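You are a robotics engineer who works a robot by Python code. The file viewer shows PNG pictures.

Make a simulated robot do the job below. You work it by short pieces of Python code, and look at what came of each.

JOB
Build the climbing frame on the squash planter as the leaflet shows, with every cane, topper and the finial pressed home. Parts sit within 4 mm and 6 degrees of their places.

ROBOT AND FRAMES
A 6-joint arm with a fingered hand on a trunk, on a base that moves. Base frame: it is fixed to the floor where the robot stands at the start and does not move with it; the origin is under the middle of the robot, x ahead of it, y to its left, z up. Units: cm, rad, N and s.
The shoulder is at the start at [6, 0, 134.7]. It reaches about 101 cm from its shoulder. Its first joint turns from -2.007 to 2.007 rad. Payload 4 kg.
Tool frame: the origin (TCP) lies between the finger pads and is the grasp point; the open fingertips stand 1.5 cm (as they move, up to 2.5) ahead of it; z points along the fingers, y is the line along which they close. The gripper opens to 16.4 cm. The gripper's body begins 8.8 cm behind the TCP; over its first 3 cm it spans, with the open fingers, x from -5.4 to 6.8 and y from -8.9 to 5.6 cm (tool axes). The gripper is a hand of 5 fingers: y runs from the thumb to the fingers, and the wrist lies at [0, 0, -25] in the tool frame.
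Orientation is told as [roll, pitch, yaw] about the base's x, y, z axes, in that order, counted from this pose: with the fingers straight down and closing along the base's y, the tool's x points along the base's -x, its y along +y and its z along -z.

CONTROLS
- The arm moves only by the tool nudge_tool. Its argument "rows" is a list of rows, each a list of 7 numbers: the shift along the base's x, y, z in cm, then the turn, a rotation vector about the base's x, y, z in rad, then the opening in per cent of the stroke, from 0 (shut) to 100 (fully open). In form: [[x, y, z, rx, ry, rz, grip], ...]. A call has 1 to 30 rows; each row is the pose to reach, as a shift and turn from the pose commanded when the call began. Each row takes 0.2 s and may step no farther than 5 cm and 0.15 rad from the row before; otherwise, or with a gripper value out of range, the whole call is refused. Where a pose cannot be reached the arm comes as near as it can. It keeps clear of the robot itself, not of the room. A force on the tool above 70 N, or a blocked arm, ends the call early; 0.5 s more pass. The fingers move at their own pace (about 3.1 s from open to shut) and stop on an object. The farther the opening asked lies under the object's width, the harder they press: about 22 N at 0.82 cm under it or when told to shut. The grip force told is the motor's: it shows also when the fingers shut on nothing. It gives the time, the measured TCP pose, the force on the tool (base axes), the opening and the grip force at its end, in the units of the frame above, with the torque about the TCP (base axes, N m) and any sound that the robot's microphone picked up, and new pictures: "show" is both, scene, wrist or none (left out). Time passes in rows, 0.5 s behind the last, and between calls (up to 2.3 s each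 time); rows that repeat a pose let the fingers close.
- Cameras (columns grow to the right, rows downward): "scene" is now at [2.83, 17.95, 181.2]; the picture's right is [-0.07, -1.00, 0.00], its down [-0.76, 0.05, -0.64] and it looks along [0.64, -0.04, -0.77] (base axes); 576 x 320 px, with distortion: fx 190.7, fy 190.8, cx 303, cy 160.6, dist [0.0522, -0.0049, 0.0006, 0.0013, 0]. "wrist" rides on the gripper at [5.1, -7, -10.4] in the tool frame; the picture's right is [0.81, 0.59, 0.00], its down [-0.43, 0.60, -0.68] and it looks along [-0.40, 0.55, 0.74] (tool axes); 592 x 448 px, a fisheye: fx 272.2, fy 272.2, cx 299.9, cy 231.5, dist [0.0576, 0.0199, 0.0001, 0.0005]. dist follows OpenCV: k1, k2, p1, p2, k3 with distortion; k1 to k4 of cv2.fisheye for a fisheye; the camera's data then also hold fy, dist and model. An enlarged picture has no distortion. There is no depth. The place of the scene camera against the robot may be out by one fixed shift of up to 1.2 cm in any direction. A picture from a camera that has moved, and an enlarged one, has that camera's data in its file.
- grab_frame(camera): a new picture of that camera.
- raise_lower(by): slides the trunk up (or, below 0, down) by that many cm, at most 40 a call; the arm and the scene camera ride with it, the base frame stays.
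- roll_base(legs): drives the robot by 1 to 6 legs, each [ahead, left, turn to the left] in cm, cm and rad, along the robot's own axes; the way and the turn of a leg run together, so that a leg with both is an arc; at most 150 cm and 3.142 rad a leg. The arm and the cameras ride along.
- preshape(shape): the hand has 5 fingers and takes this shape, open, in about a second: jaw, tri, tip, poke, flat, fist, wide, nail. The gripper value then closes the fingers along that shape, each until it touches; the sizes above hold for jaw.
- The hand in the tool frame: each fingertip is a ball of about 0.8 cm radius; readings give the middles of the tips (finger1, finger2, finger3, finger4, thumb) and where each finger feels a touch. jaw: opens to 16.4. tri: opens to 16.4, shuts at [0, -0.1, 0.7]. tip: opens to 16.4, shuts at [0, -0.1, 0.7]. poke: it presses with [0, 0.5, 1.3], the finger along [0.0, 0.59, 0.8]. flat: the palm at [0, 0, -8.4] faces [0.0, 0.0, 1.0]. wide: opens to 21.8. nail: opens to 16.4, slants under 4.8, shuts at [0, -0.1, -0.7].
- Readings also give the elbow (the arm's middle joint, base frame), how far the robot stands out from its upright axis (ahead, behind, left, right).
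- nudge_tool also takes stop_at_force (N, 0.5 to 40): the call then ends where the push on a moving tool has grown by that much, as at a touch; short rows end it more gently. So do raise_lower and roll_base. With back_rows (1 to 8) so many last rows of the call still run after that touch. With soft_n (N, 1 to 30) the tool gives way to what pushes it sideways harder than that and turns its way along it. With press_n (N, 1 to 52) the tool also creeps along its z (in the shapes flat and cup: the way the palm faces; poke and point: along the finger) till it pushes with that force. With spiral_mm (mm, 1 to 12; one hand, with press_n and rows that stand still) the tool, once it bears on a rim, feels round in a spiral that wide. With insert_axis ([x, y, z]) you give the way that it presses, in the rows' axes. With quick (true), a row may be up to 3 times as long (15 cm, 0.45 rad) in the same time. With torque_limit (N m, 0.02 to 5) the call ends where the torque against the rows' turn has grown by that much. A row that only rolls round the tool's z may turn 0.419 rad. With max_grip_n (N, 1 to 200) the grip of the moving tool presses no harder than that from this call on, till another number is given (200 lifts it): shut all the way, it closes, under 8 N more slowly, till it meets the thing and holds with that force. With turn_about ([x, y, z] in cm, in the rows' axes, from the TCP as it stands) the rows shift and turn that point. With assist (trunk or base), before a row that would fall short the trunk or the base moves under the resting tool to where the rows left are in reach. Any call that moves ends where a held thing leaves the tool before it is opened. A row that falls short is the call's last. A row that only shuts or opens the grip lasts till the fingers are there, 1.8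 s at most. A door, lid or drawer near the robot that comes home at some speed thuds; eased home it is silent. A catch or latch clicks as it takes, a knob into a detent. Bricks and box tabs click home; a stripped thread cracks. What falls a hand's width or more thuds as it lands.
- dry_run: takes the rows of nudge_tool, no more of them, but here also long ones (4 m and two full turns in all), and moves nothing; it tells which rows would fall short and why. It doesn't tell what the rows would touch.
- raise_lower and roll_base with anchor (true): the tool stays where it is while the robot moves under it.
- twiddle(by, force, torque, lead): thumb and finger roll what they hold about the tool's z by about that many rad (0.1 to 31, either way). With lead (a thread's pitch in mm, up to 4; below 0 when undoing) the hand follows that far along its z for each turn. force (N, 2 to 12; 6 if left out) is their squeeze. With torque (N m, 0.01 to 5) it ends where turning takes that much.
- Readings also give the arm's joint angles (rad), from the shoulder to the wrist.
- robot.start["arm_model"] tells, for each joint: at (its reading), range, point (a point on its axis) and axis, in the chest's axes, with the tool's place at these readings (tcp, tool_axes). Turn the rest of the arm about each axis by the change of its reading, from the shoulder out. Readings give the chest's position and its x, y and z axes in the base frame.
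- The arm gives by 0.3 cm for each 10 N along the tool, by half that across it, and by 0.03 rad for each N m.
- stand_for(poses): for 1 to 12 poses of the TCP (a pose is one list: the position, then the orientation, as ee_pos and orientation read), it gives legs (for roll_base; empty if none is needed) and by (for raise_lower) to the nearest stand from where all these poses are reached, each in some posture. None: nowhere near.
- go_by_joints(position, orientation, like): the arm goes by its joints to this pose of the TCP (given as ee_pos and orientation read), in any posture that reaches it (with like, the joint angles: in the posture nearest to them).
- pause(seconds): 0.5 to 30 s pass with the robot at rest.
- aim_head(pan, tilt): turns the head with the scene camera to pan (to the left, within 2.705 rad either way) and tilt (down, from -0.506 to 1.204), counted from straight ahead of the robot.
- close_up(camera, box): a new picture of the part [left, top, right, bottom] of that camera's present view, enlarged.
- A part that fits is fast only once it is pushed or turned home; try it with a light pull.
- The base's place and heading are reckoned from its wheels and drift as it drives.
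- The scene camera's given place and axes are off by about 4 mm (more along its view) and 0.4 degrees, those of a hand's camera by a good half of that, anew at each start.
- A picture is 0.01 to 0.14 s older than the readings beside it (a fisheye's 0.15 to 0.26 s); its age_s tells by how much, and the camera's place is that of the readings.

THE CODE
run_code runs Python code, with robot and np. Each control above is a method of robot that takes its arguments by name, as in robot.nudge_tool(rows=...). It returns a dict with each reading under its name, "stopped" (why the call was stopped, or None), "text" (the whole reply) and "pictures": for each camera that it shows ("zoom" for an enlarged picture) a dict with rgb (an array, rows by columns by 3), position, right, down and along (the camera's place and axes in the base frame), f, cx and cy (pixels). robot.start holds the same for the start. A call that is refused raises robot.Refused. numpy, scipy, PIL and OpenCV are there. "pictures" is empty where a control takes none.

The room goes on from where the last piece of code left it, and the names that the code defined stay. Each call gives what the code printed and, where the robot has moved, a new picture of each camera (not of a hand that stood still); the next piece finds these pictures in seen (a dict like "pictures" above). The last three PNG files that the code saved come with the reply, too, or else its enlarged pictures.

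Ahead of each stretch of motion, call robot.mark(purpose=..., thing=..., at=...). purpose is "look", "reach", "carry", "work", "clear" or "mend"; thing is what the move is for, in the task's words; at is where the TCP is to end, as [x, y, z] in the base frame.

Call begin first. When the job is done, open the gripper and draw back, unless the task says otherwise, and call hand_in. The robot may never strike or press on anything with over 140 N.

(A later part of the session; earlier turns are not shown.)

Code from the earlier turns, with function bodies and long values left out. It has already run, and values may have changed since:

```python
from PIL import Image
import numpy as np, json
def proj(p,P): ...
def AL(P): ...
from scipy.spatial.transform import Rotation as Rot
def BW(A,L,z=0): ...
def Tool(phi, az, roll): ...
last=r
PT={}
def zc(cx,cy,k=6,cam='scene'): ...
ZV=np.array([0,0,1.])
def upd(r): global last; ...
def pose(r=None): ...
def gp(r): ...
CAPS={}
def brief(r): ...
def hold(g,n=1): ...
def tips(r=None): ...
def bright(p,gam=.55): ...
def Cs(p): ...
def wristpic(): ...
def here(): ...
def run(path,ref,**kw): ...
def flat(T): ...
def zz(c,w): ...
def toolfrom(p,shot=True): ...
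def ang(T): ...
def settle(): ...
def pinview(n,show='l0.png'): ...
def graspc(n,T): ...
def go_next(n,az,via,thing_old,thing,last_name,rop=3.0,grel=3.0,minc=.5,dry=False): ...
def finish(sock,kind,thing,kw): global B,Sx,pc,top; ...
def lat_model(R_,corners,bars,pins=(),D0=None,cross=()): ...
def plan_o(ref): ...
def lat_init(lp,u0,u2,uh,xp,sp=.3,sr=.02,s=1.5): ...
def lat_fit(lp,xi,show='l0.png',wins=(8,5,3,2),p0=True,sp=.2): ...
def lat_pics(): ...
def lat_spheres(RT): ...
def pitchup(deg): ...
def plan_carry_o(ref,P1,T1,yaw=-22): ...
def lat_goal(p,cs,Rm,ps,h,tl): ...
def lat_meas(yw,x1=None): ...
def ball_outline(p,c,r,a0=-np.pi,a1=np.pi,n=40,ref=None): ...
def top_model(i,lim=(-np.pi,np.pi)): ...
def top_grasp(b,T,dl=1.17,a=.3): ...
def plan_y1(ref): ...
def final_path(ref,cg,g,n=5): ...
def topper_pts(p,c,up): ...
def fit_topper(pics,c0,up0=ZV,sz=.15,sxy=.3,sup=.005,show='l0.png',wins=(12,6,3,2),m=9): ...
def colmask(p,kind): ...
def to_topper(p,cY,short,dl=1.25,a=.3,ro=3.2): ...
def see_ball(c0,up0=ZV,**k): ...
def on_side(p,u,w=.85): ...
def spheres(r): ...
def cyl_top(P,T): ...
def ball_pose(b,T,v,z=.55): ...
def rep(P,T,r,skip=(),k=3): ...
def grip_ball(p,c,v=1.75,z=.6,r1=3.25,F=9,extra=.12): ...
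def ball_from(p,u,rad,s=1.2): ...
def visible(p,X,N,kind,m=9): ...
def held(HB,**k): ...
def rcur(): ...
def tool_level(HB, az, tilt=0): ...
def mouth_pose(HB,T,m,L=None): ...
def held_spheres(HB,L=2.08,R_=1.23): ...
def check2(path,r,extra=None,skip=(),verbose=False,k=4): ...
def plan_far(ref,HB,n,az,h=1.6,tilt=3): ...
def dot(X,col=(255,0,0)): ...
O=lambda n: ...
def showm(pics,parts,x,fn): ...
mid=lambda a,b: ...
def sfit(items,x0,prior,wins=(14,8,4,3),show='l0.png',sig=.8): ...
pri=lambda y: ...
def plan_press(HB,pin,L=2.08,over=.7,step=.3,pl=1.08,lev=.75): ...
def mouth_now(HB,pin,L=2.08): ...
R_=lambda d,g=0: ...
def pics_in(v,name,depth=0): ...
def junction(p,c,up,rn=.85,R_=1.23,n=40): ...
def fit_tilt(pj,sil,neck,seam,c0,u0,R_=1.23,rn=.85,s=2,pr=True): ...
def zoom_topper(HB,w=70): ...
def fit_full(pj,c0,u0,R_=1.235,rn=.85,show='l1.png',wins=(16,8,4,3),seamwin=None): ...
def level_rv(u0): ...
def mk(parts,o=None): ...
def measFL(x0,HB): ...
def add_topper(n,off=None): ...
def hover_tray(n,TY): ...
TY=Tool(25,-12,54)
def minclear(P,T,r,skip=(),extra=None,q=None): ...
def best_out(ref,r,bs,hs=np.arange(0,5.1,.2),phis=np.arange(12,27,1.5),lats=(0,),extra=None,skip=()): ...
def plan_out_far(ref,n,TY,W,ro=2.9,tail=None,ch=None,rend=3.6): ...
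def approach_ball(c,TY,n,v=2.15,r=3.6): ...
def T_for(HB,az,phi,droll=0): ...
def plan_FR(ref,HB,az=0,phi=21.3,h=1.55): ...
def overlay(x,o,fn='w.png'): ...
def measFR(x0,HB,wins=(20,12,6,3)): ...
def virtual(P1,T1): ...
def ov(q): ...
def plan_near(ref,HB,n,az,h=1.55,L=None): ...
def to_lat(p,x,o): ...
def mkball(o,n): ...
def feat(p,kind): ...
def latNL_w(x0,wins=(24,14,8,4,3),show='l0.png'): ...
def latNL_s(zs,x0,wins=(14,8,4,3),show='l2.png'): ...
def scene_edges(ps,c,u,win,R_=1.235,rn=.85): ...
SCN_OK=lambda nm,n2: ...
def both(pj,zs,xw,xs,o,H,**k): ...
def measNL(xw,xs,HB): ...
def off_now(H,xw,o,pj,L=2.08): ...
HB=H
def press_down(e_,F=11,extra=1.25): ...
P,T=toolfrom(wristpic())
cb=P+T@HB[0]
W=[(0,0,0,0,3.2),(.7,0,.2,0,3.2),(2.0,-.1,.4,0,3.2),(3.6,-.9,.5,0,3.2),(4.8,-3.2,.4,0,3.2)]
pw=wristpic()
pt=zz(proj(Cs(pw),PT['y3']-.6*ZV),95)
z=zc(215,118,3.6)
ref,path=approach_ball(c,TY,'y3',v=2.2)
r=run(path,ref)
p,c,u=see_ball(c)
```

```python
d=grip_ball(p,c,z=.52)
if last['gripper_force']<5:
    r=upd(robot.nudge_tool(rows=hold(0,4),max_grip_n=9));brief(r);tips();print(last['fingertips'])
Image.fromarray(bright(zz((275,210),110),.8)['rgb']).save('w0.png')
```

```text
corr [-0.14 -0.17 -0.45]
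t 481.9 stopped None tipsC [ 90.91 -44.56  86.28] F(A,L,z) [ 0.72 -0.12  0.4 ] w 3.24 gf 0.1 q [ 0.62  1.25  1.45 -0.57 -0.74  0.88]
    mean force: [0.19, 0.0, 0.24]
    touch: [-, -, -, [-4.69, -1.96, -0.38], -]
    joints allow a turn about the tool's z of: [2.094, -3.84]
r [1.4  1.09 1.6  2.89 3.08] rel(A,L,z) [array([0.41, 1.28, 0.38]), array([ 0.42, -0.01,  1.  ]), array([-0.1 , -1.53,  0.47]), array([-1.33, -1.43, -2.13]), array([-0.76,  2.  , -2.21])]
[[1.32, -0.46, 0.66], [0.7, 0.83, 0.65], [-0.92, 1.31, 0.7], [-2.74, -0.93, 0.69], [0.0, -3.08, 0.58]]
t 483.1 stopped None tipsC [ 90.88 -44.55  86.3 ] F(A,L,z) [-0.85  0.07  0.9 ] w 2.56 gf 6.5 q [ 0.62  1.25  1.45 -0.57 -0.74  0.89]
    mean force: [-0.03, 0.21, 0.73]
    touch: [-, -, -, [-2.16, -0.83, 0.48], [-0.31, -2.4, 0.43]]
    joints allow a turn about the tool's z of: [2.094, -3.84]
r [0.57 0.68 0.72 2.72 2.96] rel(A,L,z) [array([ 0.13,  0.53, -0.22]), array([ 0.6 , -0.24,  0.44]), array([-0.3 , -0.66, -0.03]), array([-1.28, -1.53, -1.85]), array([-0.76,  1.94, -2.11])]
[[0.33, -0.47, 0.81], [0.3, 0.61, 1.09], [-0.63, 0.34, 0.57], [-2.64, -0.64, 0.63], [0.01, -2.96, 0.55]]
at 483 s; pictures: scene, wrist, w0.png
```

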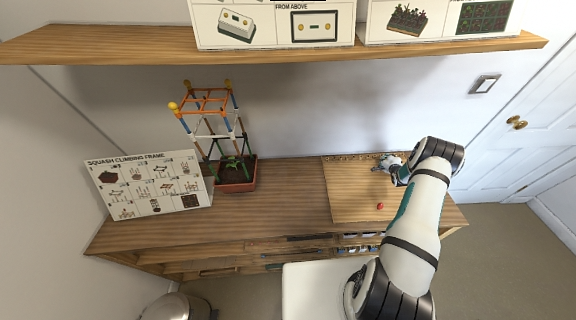

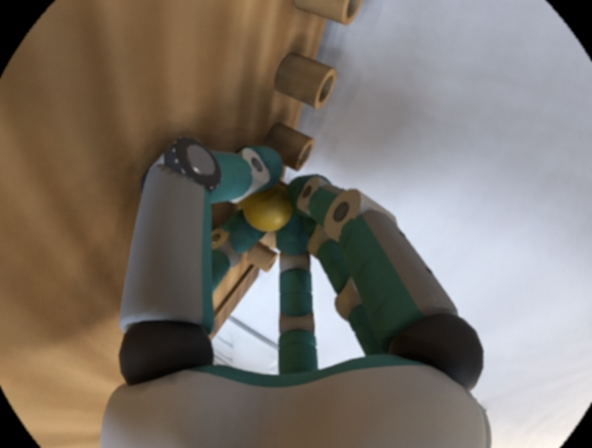

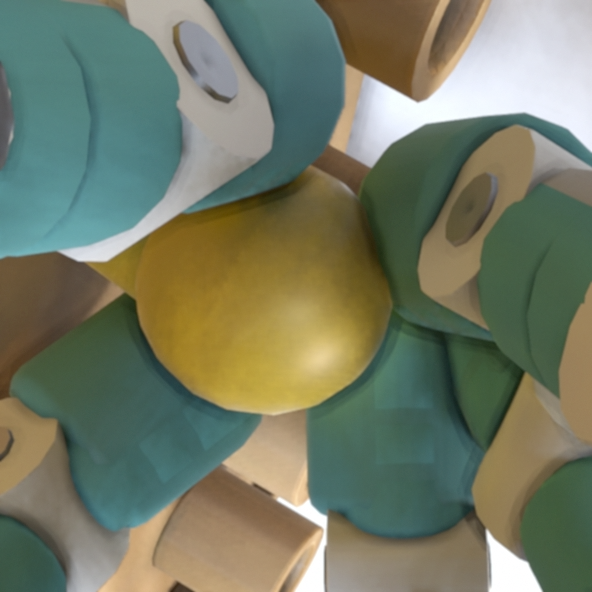

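```python
print(last['text'])
H0=(np.array([-.9,-1.25,.25]),Tool(30,0,42).T@ZV)
pj=zoom_topper(H0,80);P,T=toolfrom(pj)
try: c1,u1,H=fit_full(pj,P+T@H0[0],T@H0[1],wins=(20,12,6,3));print(AL(c1-c))
except Exception as e: print(e)
sc=Cs(robot.grab_frame(camera='scene')['pictures']['scene']);uv=proj(sc,c);zs=Cs(zc(uv[0],uv[1],16));Image.fromarray(bright(zs,.8)['rgb']).resize((1152,640),Image.BICUBIC).save('s.png')
```

```text
t: 483.1
ee_pos: [100.59, -1.23, 86.59]
orientation: [1.051, 0.561, -1.63]
contact_force: [-0.8, -0.3, 0.9]
mean force: [-0.03, 0.21, 0.73]
ft_torque: [-0.01, 0.03, -0.01]
grip_width: 2.56
gripper_force: 6.5
shape: jaw
fingertips: [[0.33, -0.47, 0.81], [0.3, 0.61, 1.09], [-0.63, 0.34, 0.57], [-2.64, -0.64, 0.63], [0.01, -2.96, 0.55]]
touch: [-, -, -, [-2.16, -0.83, 0.48], [-0.31, -2.4, 0.43]]
joint angles: [0.625, 1.251, 0.0, 1.447, -0.571, -0.744, 0.885]
elbow: [57.94, -2.56, 132.28]
joints allow a turn about the tool's z of: [2.094, -3.84]
trunk travel left (down, up): [-77.6, 21.4]
robot x, y, heading: [18.09, 0.7, 0.445]
stands out: [75.9, 33.8, 30.8, 41.8]
chest position: [18.56, 0.8, 124.76]
chest axes: [[0.9018, 0.4322, -0.0017], [-0.4322, 0.9018, 0.0006], [0.0018, 0.0002, 1.0]]
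head pan, tilt: [-0.07, 0.871]
n {'s': 53, 'n': 9, 'j': 21} res 0.0046 up [ 0.04 -0.11  0.99] H (array([-1.  , -1.42,  0.29]), array([ 0.46,  0.81, -0.36])) level phi 21.0 roll 60.2
[-0.29 -0.03 -0.05]
at 483 s; pictures: w0.png, l1.png, s.png
```

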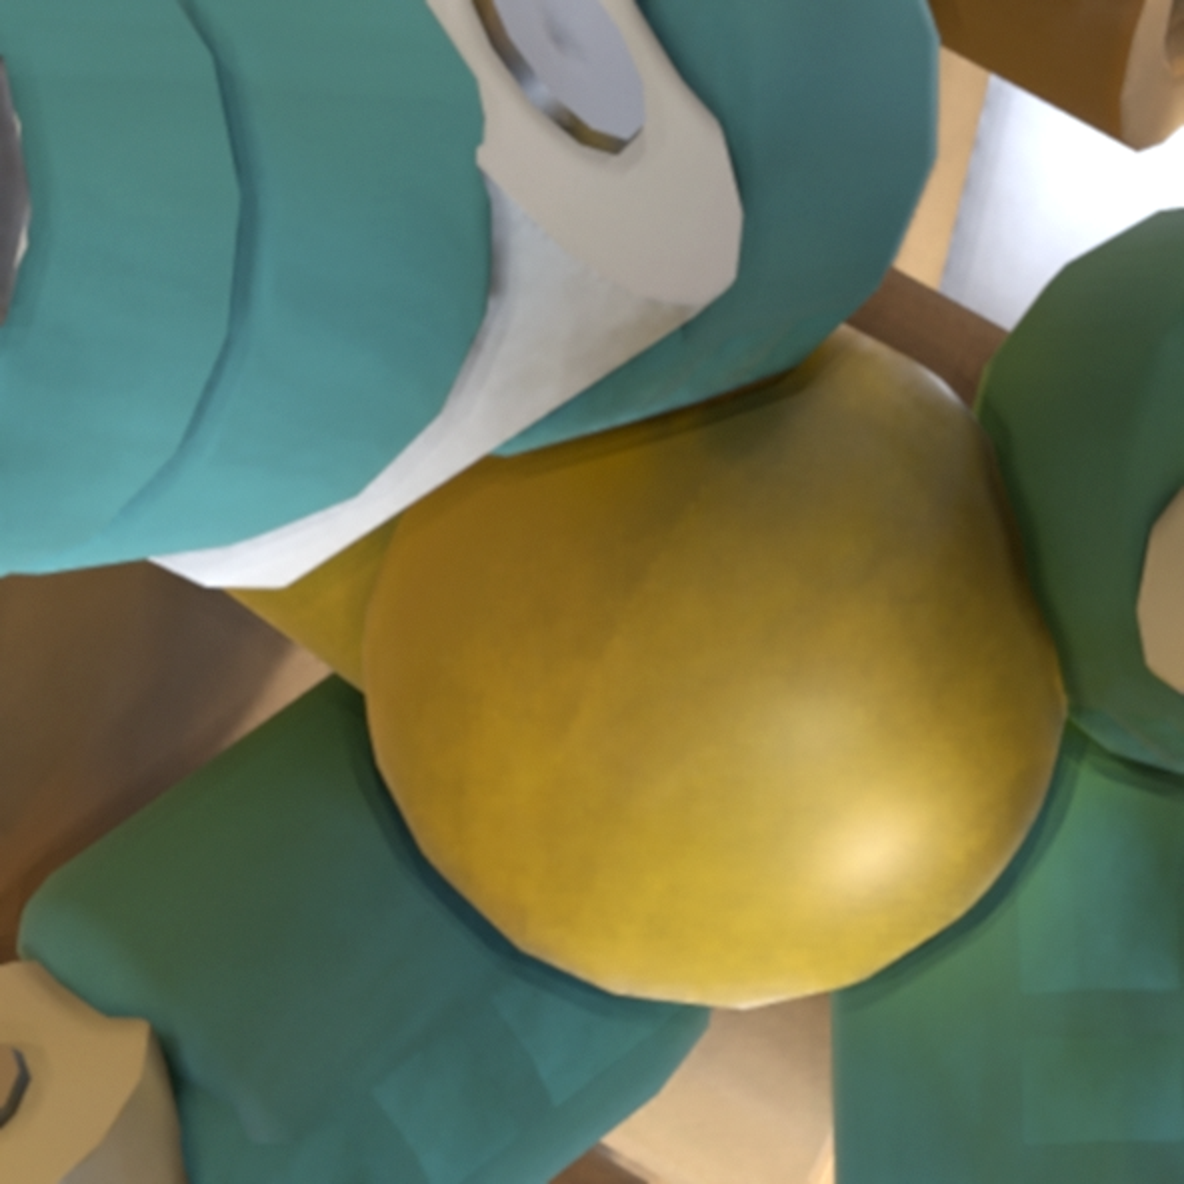

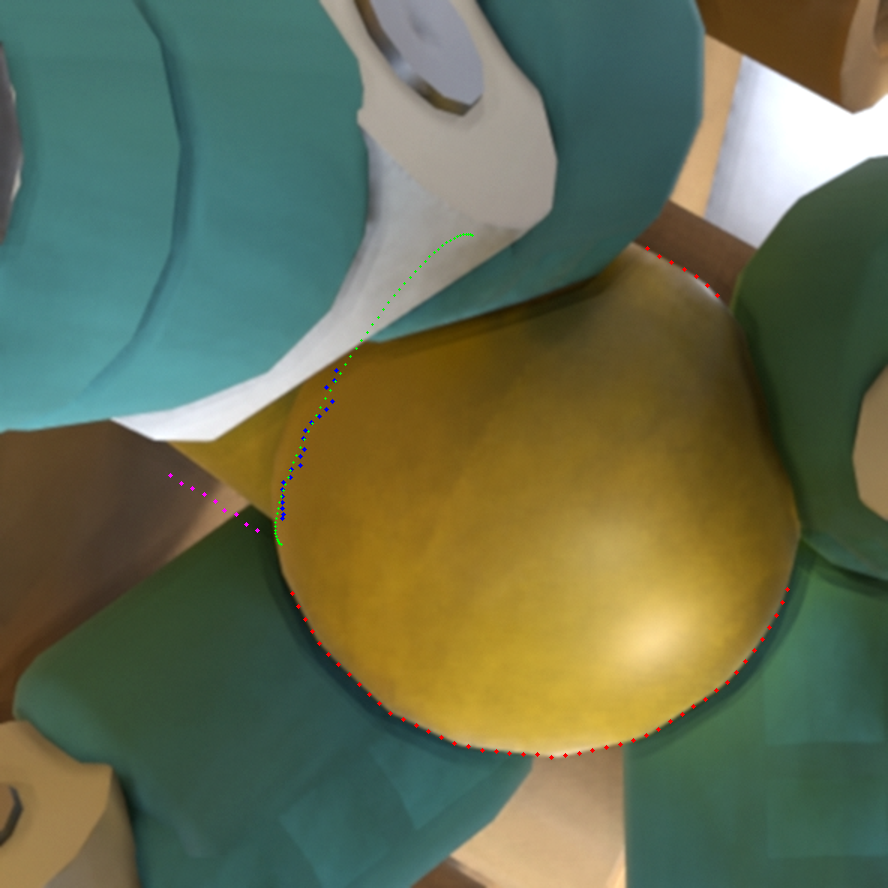

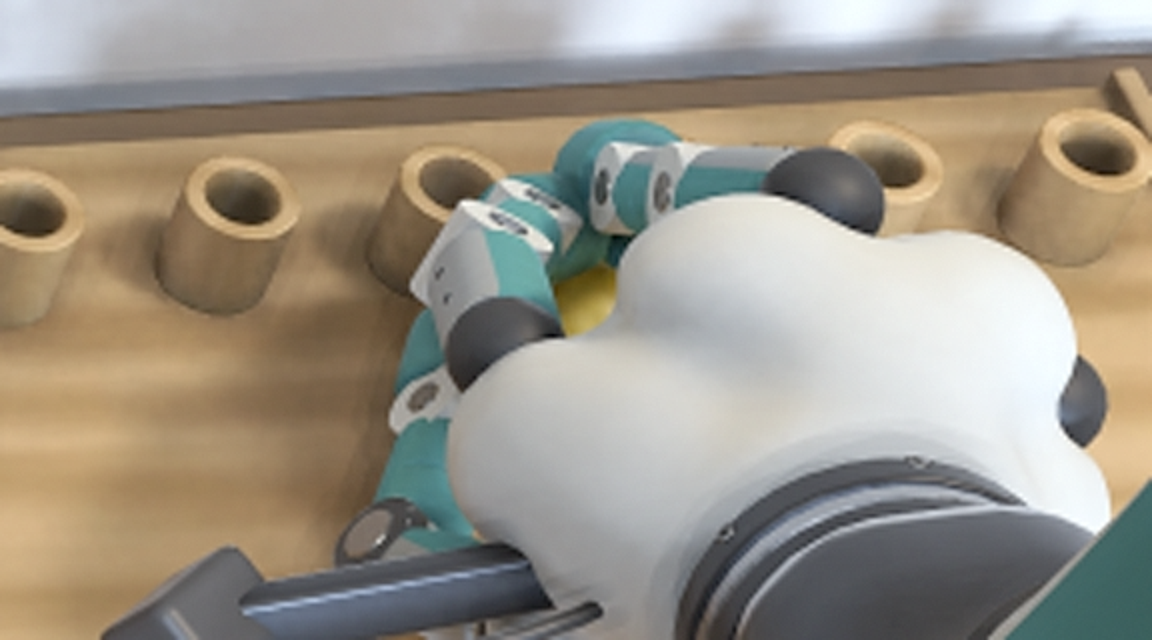

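```python
robot.mark(purpose='carry',thing='yellow topper',at=(PT['ONR']+4*ZV).tolist())
rows=hold(0,3)+[R_(z*ZV) for z in (.2,.6,1.3,2.2,3.2)]
r=upd(robot.nudge_tool(rows=rows,max_grip_n=13));brief(r);settle();tips();print(last['fingertips'],last['gripper_force'])
H0=(np.array([-.9,-1.3,.25]),Tool(33,0,54).T@ZV)
pj=zoom_topper(H0,80);P,T=toolfrom(pj)
try: c,u,H=fit_full(pj,P+T@H0[0],T@H0[1],wins=(14,10,5,3))
except Exception as e: print(e)
```

```text
t 485.1 stopped None tipsC [ 90.98 -44.34  89.33] F(A,L,z) [ 0.63 -0.08  0.6 ] w 2.65 gf 8.7 q [ 0.62  1.17  1.51 -0.58 -0.73  0.9 ]
    touch: [-, -, -, [-2.05, -0.88, 0.54], [-0.28, -2.48, 0.4]]
    joints allow a turn about the tool's z of: [2.094, -3.84]
r [0.57 0.67 0.77 2.72 2.78] rel(A,L,z) [array([ 0.13,  0.53, -0.22]), array([ 0.53, -0.22,  0.47]), array([-0.34, -0.69, -0.09]), array([-1.28, -1.53, -1.85]), array([-0.63,  1.87, -1.97])]
[[0.33, -0.47, 0.81], [0.3, 0.6, 1.02], [-0.7, 0.31, 0.57], [-2.64, -0.64, 0.63], [0.08, -2.78, 0.61]] 9.3
n {'s': 52, 'n': 4, 'j': 18} res 0.005 up [ 0.01 -0.24  0.97] H (array([-1.02, -1.39,  0.29]), array([ 0.35,  0.87, -0.35])) level phi 20.5 roll 68.3
at 486 s; pictures: scene, wrist, w0.png, l1.png
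```

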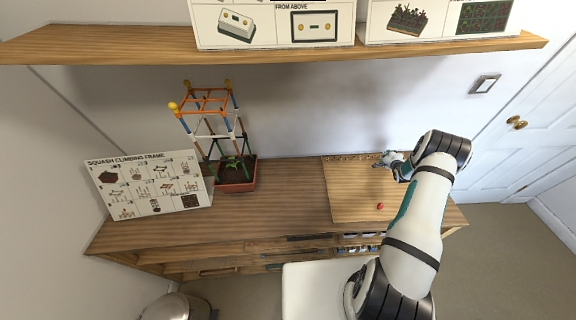

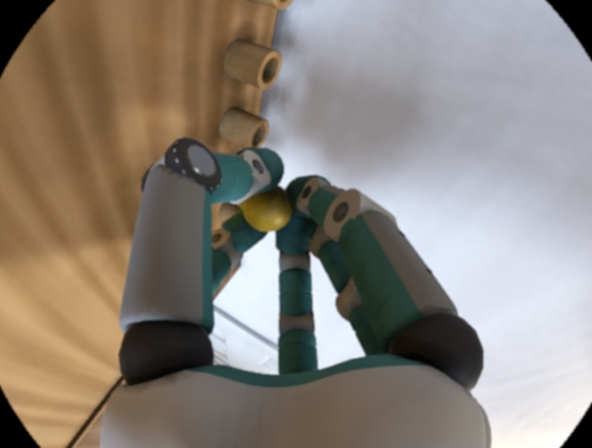

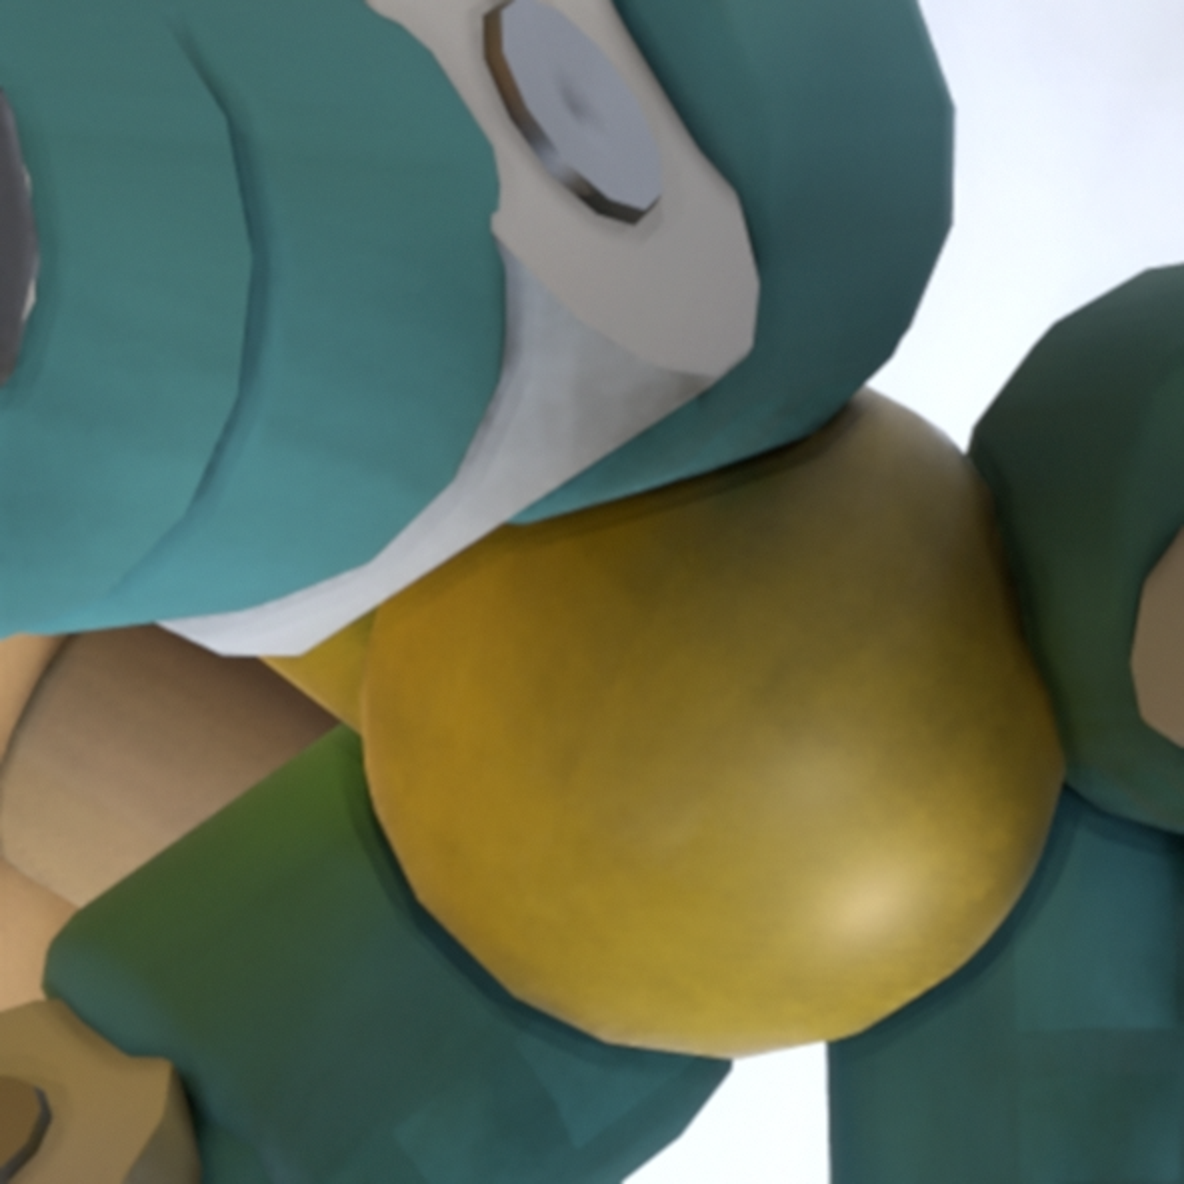

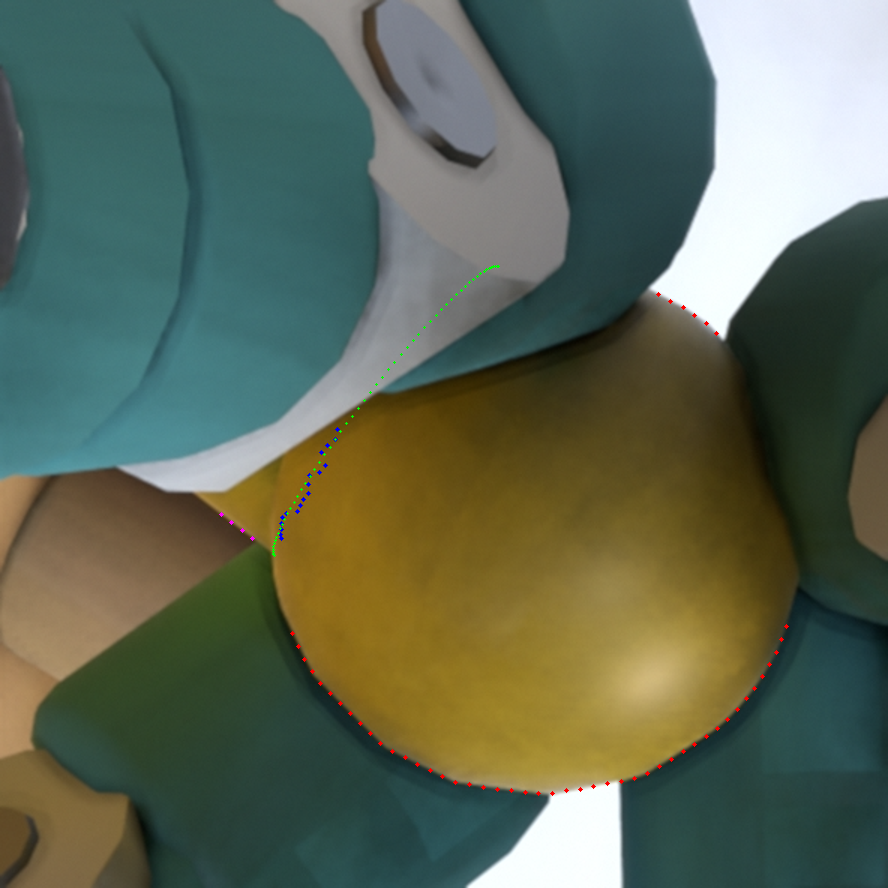

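```python
ref=toolfrom(wristpic());P,T=ref;hb=H[0];cb=P+T@hb;lf=np.cross(ZV,flat(T));print(AL(cb))
path=[]
for f_,z in ((.35,cb[2]-.7),(.7,cb[2]-1.5),(1,cb[2]-2.2),(1,85.3),(1,85.05),(1,84.85),(1,84.65)):
    T1=Rot.from_rotvec(lf*np.radians(9)*f_).as_matrix()@T;path.append((np.r_[cb[:2],z]-T1@hb,T1,0))
print(ang(T1));rc=np.array([np.hypot(*t[:2]) for t in last['fingertips']]);check2(path,rc,None,skip=('y3',),verbose=True)
robot.mark(purpose='mend',thing='yellow topper',at=path[-2][0].tolist())
r=run(path,ref,stop_at_force=2.5);P,T=pose();print('ball',AL(P+T@hb))
pj=zoom_topper((hb,H[1]),90)
```

```text
[ 89.77 -44.19  88.  ]
(np.float64(33.9), np.float64(-12.0))
0 [ 90.93 -44.43  88.63] [ 0.62  1.18  1.49 -0.61 -0.66  0.93] [(2.8, 'bench'), (6.3, 'wall'), (11.1, 'fin')]
1 [ 91.   -44.44  87.76] [ 0.61  1.18  1.46 -0.65 -0.59  0.97] [(2.1, 'bench'), (6.2, 'wall'), (11.8, 'fin')]
2 [ 91.05 -44.46  87.  ] [ 0.61  1.18  1.44 -0.69 -0.53  1.02] [(1.5, 'bench'), (6.2, 'wall'), (12.4, 'fin')]
3 [ 91.05 -44.46  86.5 ] [ 0.61  1.2   1.43 -0.69 -0.53  1.01] [(1.0, 'bench'), (6.2, 'wall'), (12.0, 'fin')]
4 [ 91.05 -44.46  86.25] [ 0.61  1.2   1.43 -0.68 -0.53  1.01] [(0.7, 'bench'), (6.2, 'wall'), (11.8, 'fin')]
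5 [ 91.05 -44.46  86.05] [ 0.61  1.21  1.42 -0.68 -0.53  1.01] [(0.5, 'bench'), (6.2, 'wall'), (11.7, 'fin')]
6 [ 91.05 -44.46  85.85] [ 0.61  1.21  1.42 -0.68 -0.53  1.01] [(0.3, 'bench'), (6.2, 'wall'), (11.5, 'fin')]
rows 7 max dq 0.07 ik 0.0 [('bench', (0.33, 6)), ('wall', (6.16, 6)), ('fin', (11.13, 0)), ('shelf', (19.98, 2))]
t 488.1 stopped stopped in row 7: the force on the tool changed by as much as was asked; the commanded pose now lies on the row's line, as far along as the tool got tipsC [ 91.22 -44.23  86.13] F(A,L,z) [ 0.63 -0.3   1.5 ] w 2.58 gf 11.7 q [ 0.61  1.2   1.43 -0.68 -0.53  1.01]
    touch: [-, -, -, [-2.14, -0.93, 0.45], [-0.29, -2.4, 0.55]]
    joints allow a turn about the tool's z of: [1.92, -4.014]
    stopped in row 7: the force on the tool changed by as much as was asked; the commanded pose now lies on the row's line, as far along as the tool got
ball [ 89.94 -43.97  84.93]
at 488 s; pictures: scene, wrist, w0.png
```

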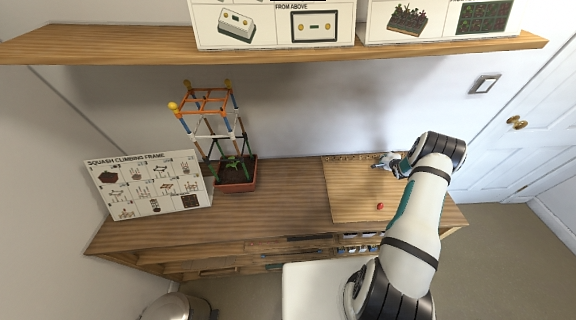

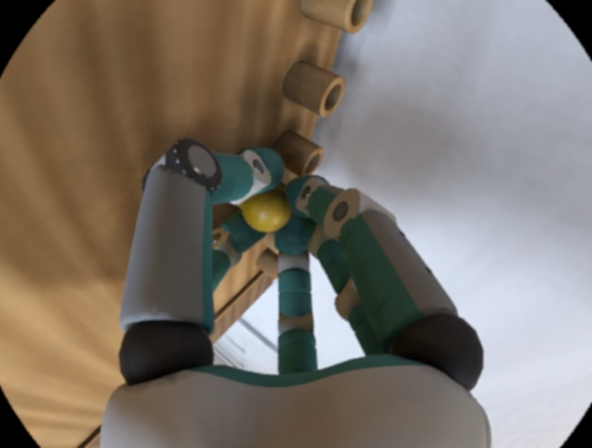

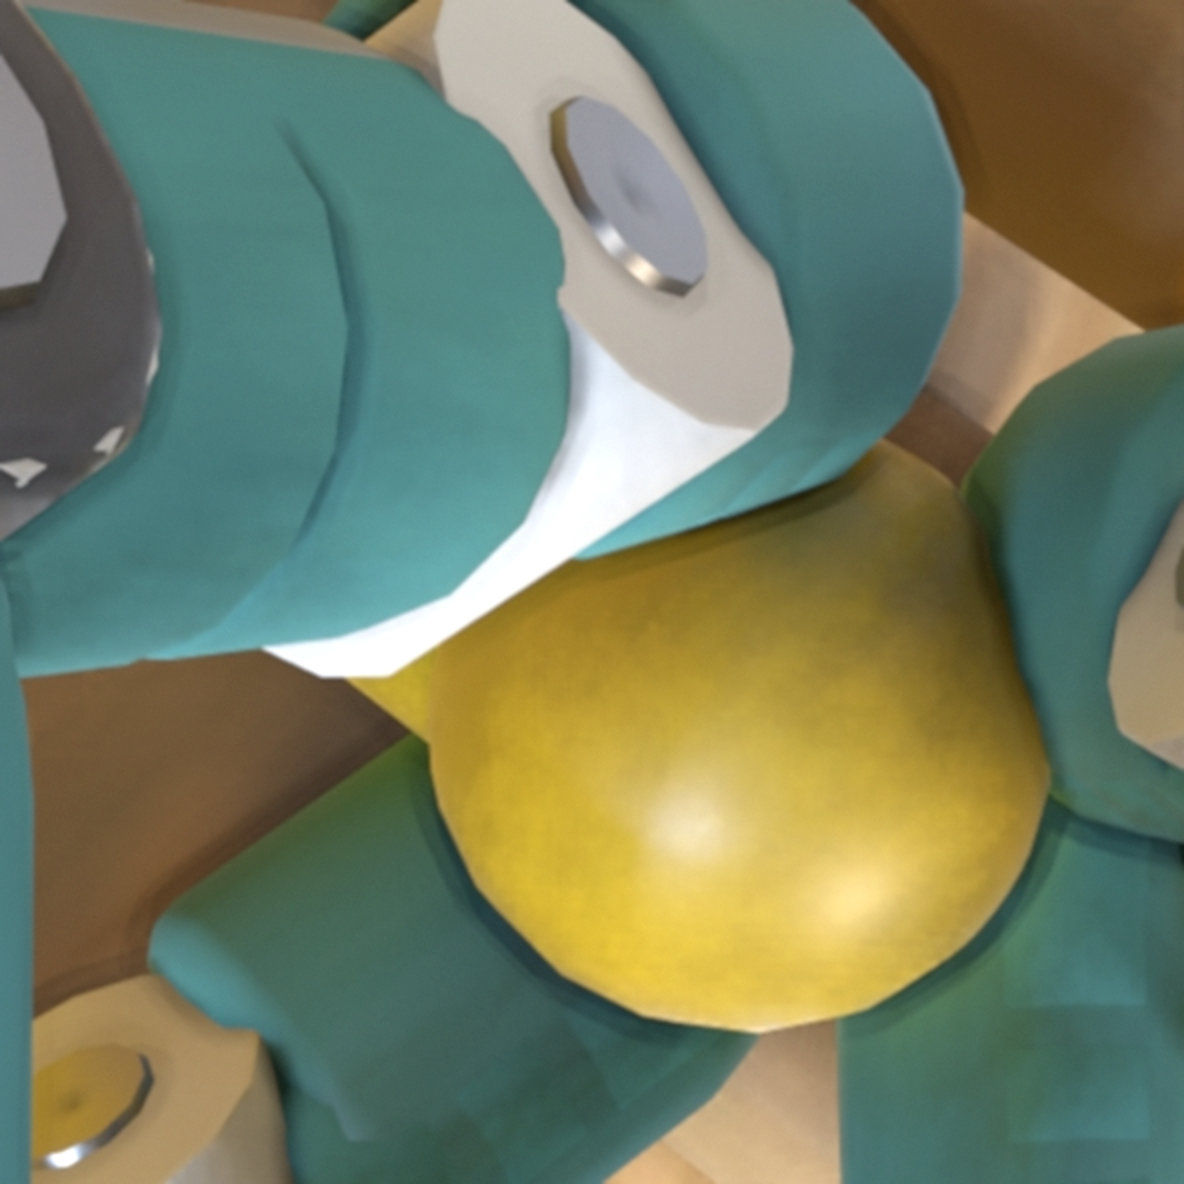

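```python
r=upd(robot.nudge_tool(rows=hold(gp(3.35),3)));brief(r);tips();settle()
P,T=pose();p,c,u=see_ball(P+T@hb+BW(.15,0,-.08),wins=(20,12,4,2))
```

```text
t 490.2 stopped None tipsC [ 91.21 -44.27  86.09] F(A,L,z) [ 0.4  -0.08  0.6 ] w 4.98 gf 0.1 q [ 0.61  1.2   1.43 -0.68 -0.53  1.01]
    mean force: [0.32, 0.14, 2.07]
    touch: [-, -, -, [-5.11, -2.07, -0.41], -]
    joints allow a turn about the tool's z of: [1.92, -4.014]
r [3.3  3.2  3.21 3.28 3.37] rel(A,L,z) [array([1.13, 2.96, 0.92]), array([ 1.73, -0.4 ,  2.66]), array([-0.06, -3.1 ,  0.85]), array([-1.92, -1.64, -2.1 ]), array([-1.14,  2.2 , -2.28])]
topper seen - start [-0.34  0.74  0.3 ] up [0.01 0.   1.  ] res 0.68 16
ball from centre fw,lf,up [-1.61  0.77 -0.82] in tool [-0.31 -1.73 -0.18]
at 491 s; pictures: scene, wrist, l0.png
```

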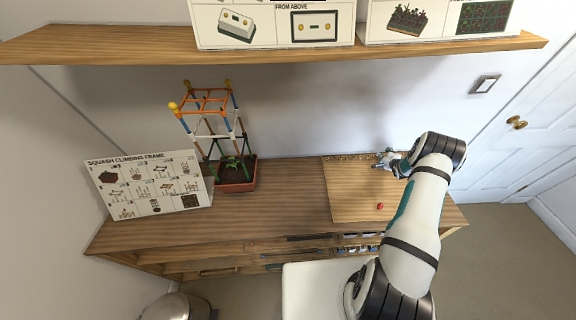

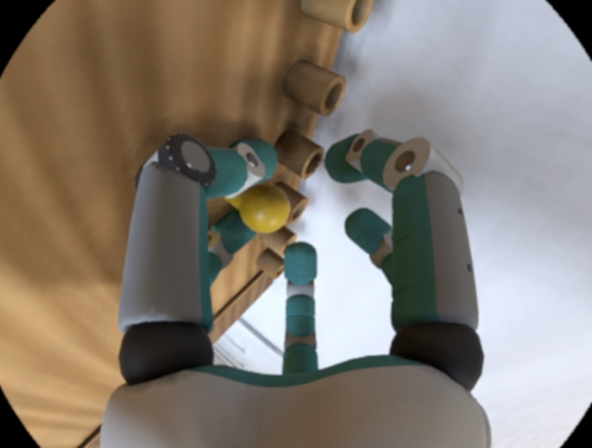

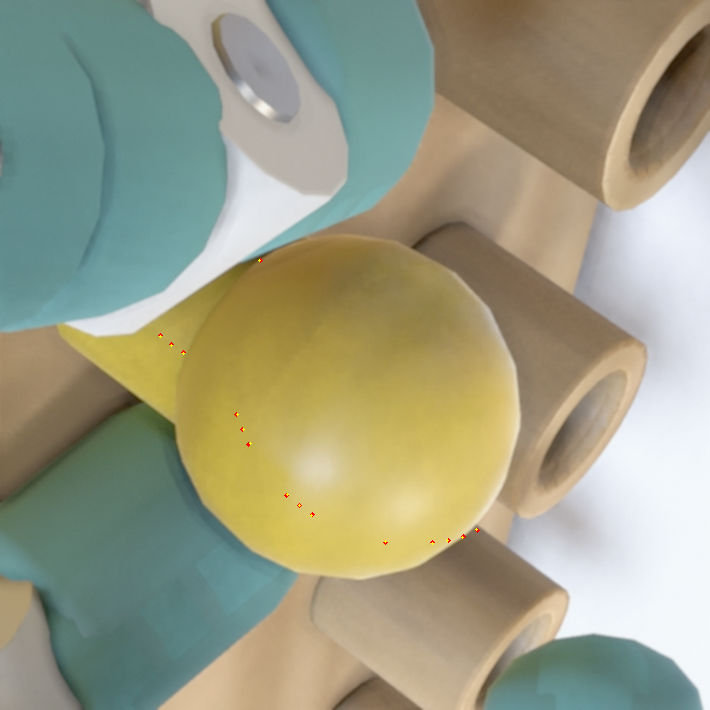

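```python
c0=ball_from(p,(348,406),171);print(AL(c0));c,u=fit_topper([p],c0,sz=.3,sup=.02,wins=(8,5,3,2));P,T=toolfrom(p);print(AL(c),T.T@(c-P))
```

```text
[ 89.61 -43.92  84.77]
topper seen - start [ 0.   -0.02  0.01] up [ 0. -0.  1.] res 0.26 69
[ 89.62 -43.94  84.78] [-1.02 -1.58  0.04]
at 491 s; pictures: l0.png
```

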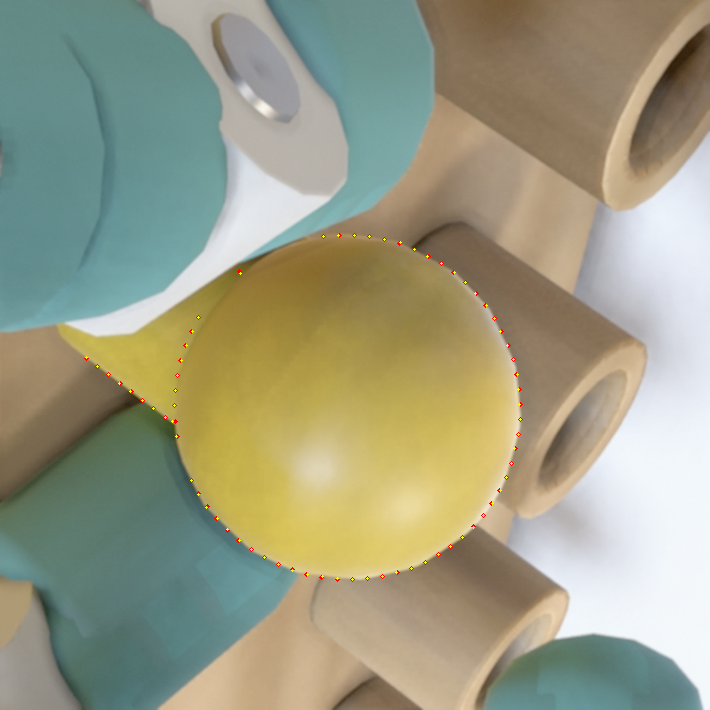

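```python
ref=toolfrom(p);P,T=ref;TY2=Tool(26,-12,54);rv=Rot.from_matrix(TY2@T.T).as_rotvec();b0=T.T@(c-P);Pg=ball_pose(c,TY2,1.95,.66);b1=TY2.T@(c-Pg);path=[]
for f_,g_ in ((.25,.45),(.65,.8),(1,1)):
    T1=Rot.from_rotvec(rv*f_).as_matrix()@T;path.append((c-T1@(b0+(b1-b0)*g_),T1,gp(3.35)))
check2(path,None,skip=('y3',),verbose=True)
run(path,ref);settle();p,c,u=see_ball(c,wins=(12,6,3,2))
```

```text
0 [ 90.91 -44.27  86.2 ] [ 0.61  1.21  1.44 -0.65 -0.58  0.97] [(0.2, 'bench'), (4.9, 'wall'), (10.9, 'fin')]
1 [ 90.67 -44.19  86.4 ] [ 0.61  1.22  1.46 -0.6  -0.66  0.92] [(0.2, 'bench'), (5.3, 'wall'), (9.5, 'fin')]
2 [ 90.49 -44.13  86.51] [ 0.62  1.24  1.47 -0.57 -0.73  0.88] [(0.2, 'bench'), (5.7, 'wall'), (8.4, 'fin')]
rows 3 max dq 0.08 ik 0.0 [('bench', (0.17, 2)), ('wall', (4.93, 0)), ('fin', (8.39, 2)), ('shelf', (20.3, 0))]
t 491.7 stopped None tipsC [ 90.73 -44.06  86.7 ] F(A,L,z) [ 0.09 -0.27 -0.2 ] w 5.13 gf 0.1 q [ 0.62  1.23  1.48 -0.55 -0.73  0.87]
    joints allow a turn about the tool's z of: [2.094, -3.84]
topper seen - start [-0.11 -0.04  0.09] up [-0. -0.  1.] res 0.21 63
ball from centre fw,lf,up [-1.03 -0.02 -1.78] in tool [-1.21 -1.65  0.55]
at 492 s; pictures: scene, wrist, l0.png
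```

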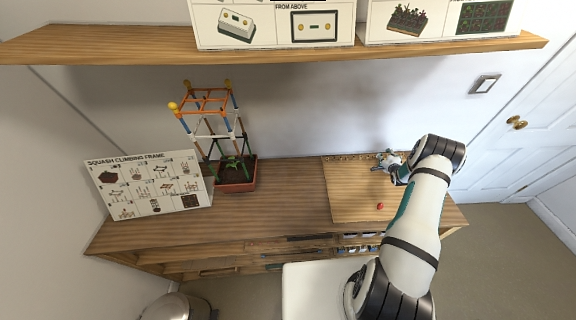

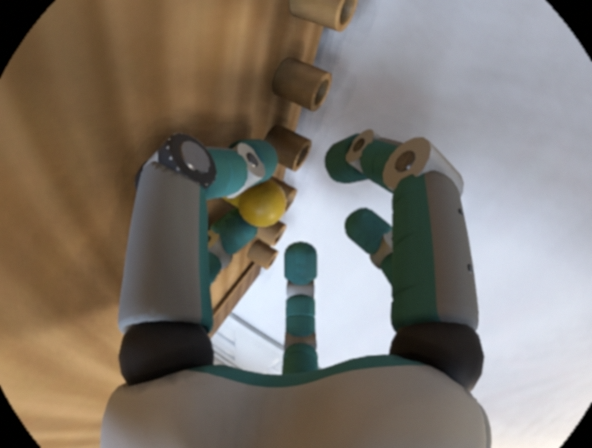

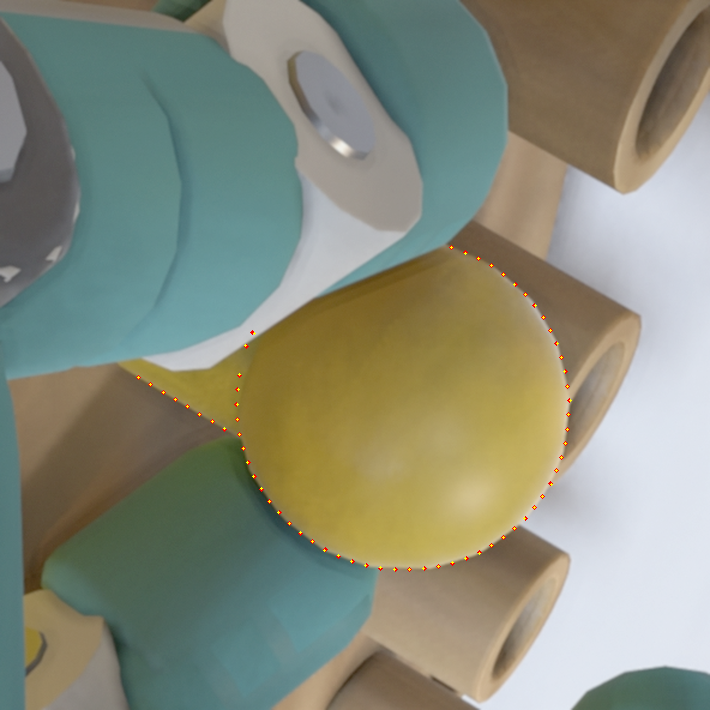

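```python
d=grip_ball(p,c,v=1.85,z=.68,r1=3.2,extra=.1)
if last['gripper_force']<5:
    r=upd(robot.nudge_tool(rows=hold(0,4),max_grip_n=9));brief(r);tips();print(last['fingertips'])
Image.fromarray(bright(zz((275,210),110),.8)['rgb']).save('w0.png')
```

```text
corr [-0.2   0.03 -0.12]
t 494.0 stopped None tipsC [ 90.2  -44.07  86.53] F(A,L,z) [-0.58 -0.28 -0.1 ] w 3.72 gf 8.9 q [ 0.62  1.22  1.49 -0.55 -0.74  0.87]
    mean force: [0.05, 0.04, -0.22]
    touch: [-, -, -, [-1.99, -0.43, 0.47], [-0.17, -1.93, 0.55]]
    joints allow a turn about the tool's z of: [2.094, -3.84]
r [1.44 1.52 1.49 2.43 2.48] rel(A,L,z) [array([-0.05,  1.43,  0.6 ]), array([0.15, 0.03, 1.62]), array([-0.58, -1.31,  0.72]), array([-1.41, -1.46, -1.38]), array([-0.69,  1.62, -1.75])]
[[1.35, -0.5, 0.12], [0.94, 1.2, 0.12], [-0.83, 1.24, 0.13], [-2.4, -0.37, 0.34], [-0.02, -2.48, 0.55]]
at 494 s; pictures: scene, wrist, w0.png
```

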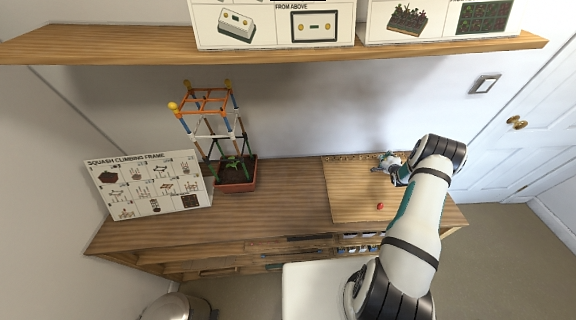

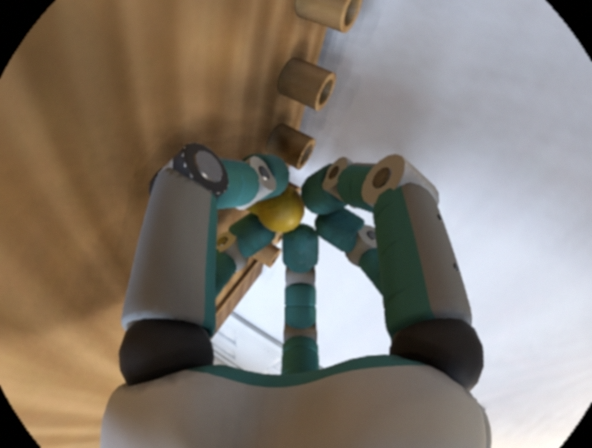

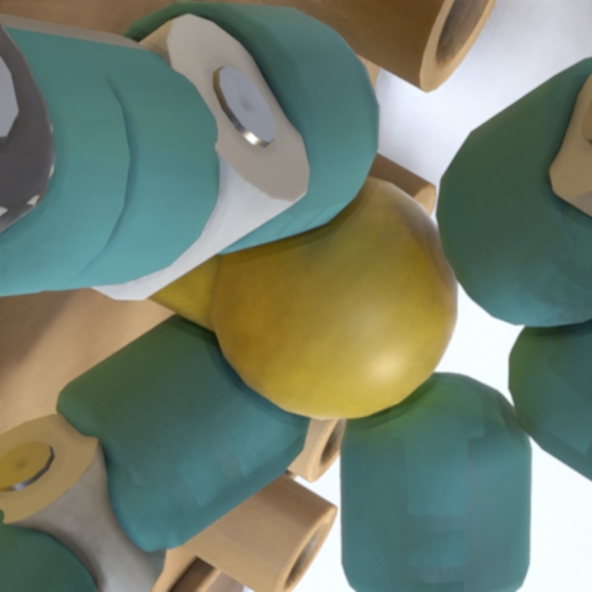

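```python
robot.mark(purpose='carry',thing='yellow topper',at=(PT['ONR']+4*ZV).tolist())
rows=hold(0,2)+[R_(z*ZV) for z in (.3,.9,1.8,3.0,4.2)]
r=upd(robot.nudge_tool(rows=rows,max_grip_n=13));brief(r);settle();tips();print(last['fingertips'])
H0=(np.array([-.54,-.86,.33]),Tool(28,0,44).T@ZV)
pj=zoom_topper(H0,80);P,T=toolfrom(pj);c,u,H=fit_full(pj,P+T@H0[0],T@H0[1],wins=(14,8,4,3));HB=H
CAPS.pop('y3',None);rc=np.array([np.hypot(*t[:2]) for t in last['fingertips']])
ref=here()
for az in (-10,-25):
    path=plan_near(ref,HB,'NR',az);check2(path,rc,held_spheres(HB))
```

```text
t 495.8 stopped None tipsC [ 90.22 -44.25  90.79] F(A,L,z) [-0.35 -0.27  0.9 ] w 3.49 gf 13.2 q [ 0.62  1.12  1.56 -0.57 -0.71  0.9 ]
    touch: [[0.71, -0.19, 0.14], -, [-0.5, 0.62, 0.12], [-1.85, -0.52, 0.62], [-0.2, -1.87, 0.53]]
    joints allow a turn about the tool's z of: [2.094, -3.84]
r [1.06 1.1  1.28 2.37 2.48] rel(A,L,z) [array([-0.25,  1.08,  0.61]), array([-0.29, -0.01,  1.36]), array([-0.62, -1.13,  0.54]), array([-1.23, -1.48, -1.41]), array([-0.69,  1.62, -1.75])]
[[1.01, -0.31, 0.01], [0.59, 0.93, -0.15], [-0.81, 0.99, 0.13], [-2.35, -0.34, 0.52], [-0.02, -2.48, 0.55]]
n {'s': 53, 'n': 12, 'j': 15} res 0.0036 up [0.02 0.17 0.99] H (array([-0.61, -0.75,  0.6 ]), array([ 0.65,  0.61, -0.44])) level phi 26.2 roll 43.2
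rows 22 max dq 0.26 ik 0.0 [('LpNR', (0.0, 21)), ('LsNR', (0.93, 21)), ('Lb0', (1.16, 21)), ('Lb3', (1.16, 21))]
rows 22 max dq 0.25 ik 0.0 [('LpNR', (0.0, 21)), ('LsNR', (0.93, 21)), ('Lb0', (1.16, 21)), ('Lb3', (1.16, 21))]
at 496 s; pictures: scene, wrist, w0.png, l1.png
```

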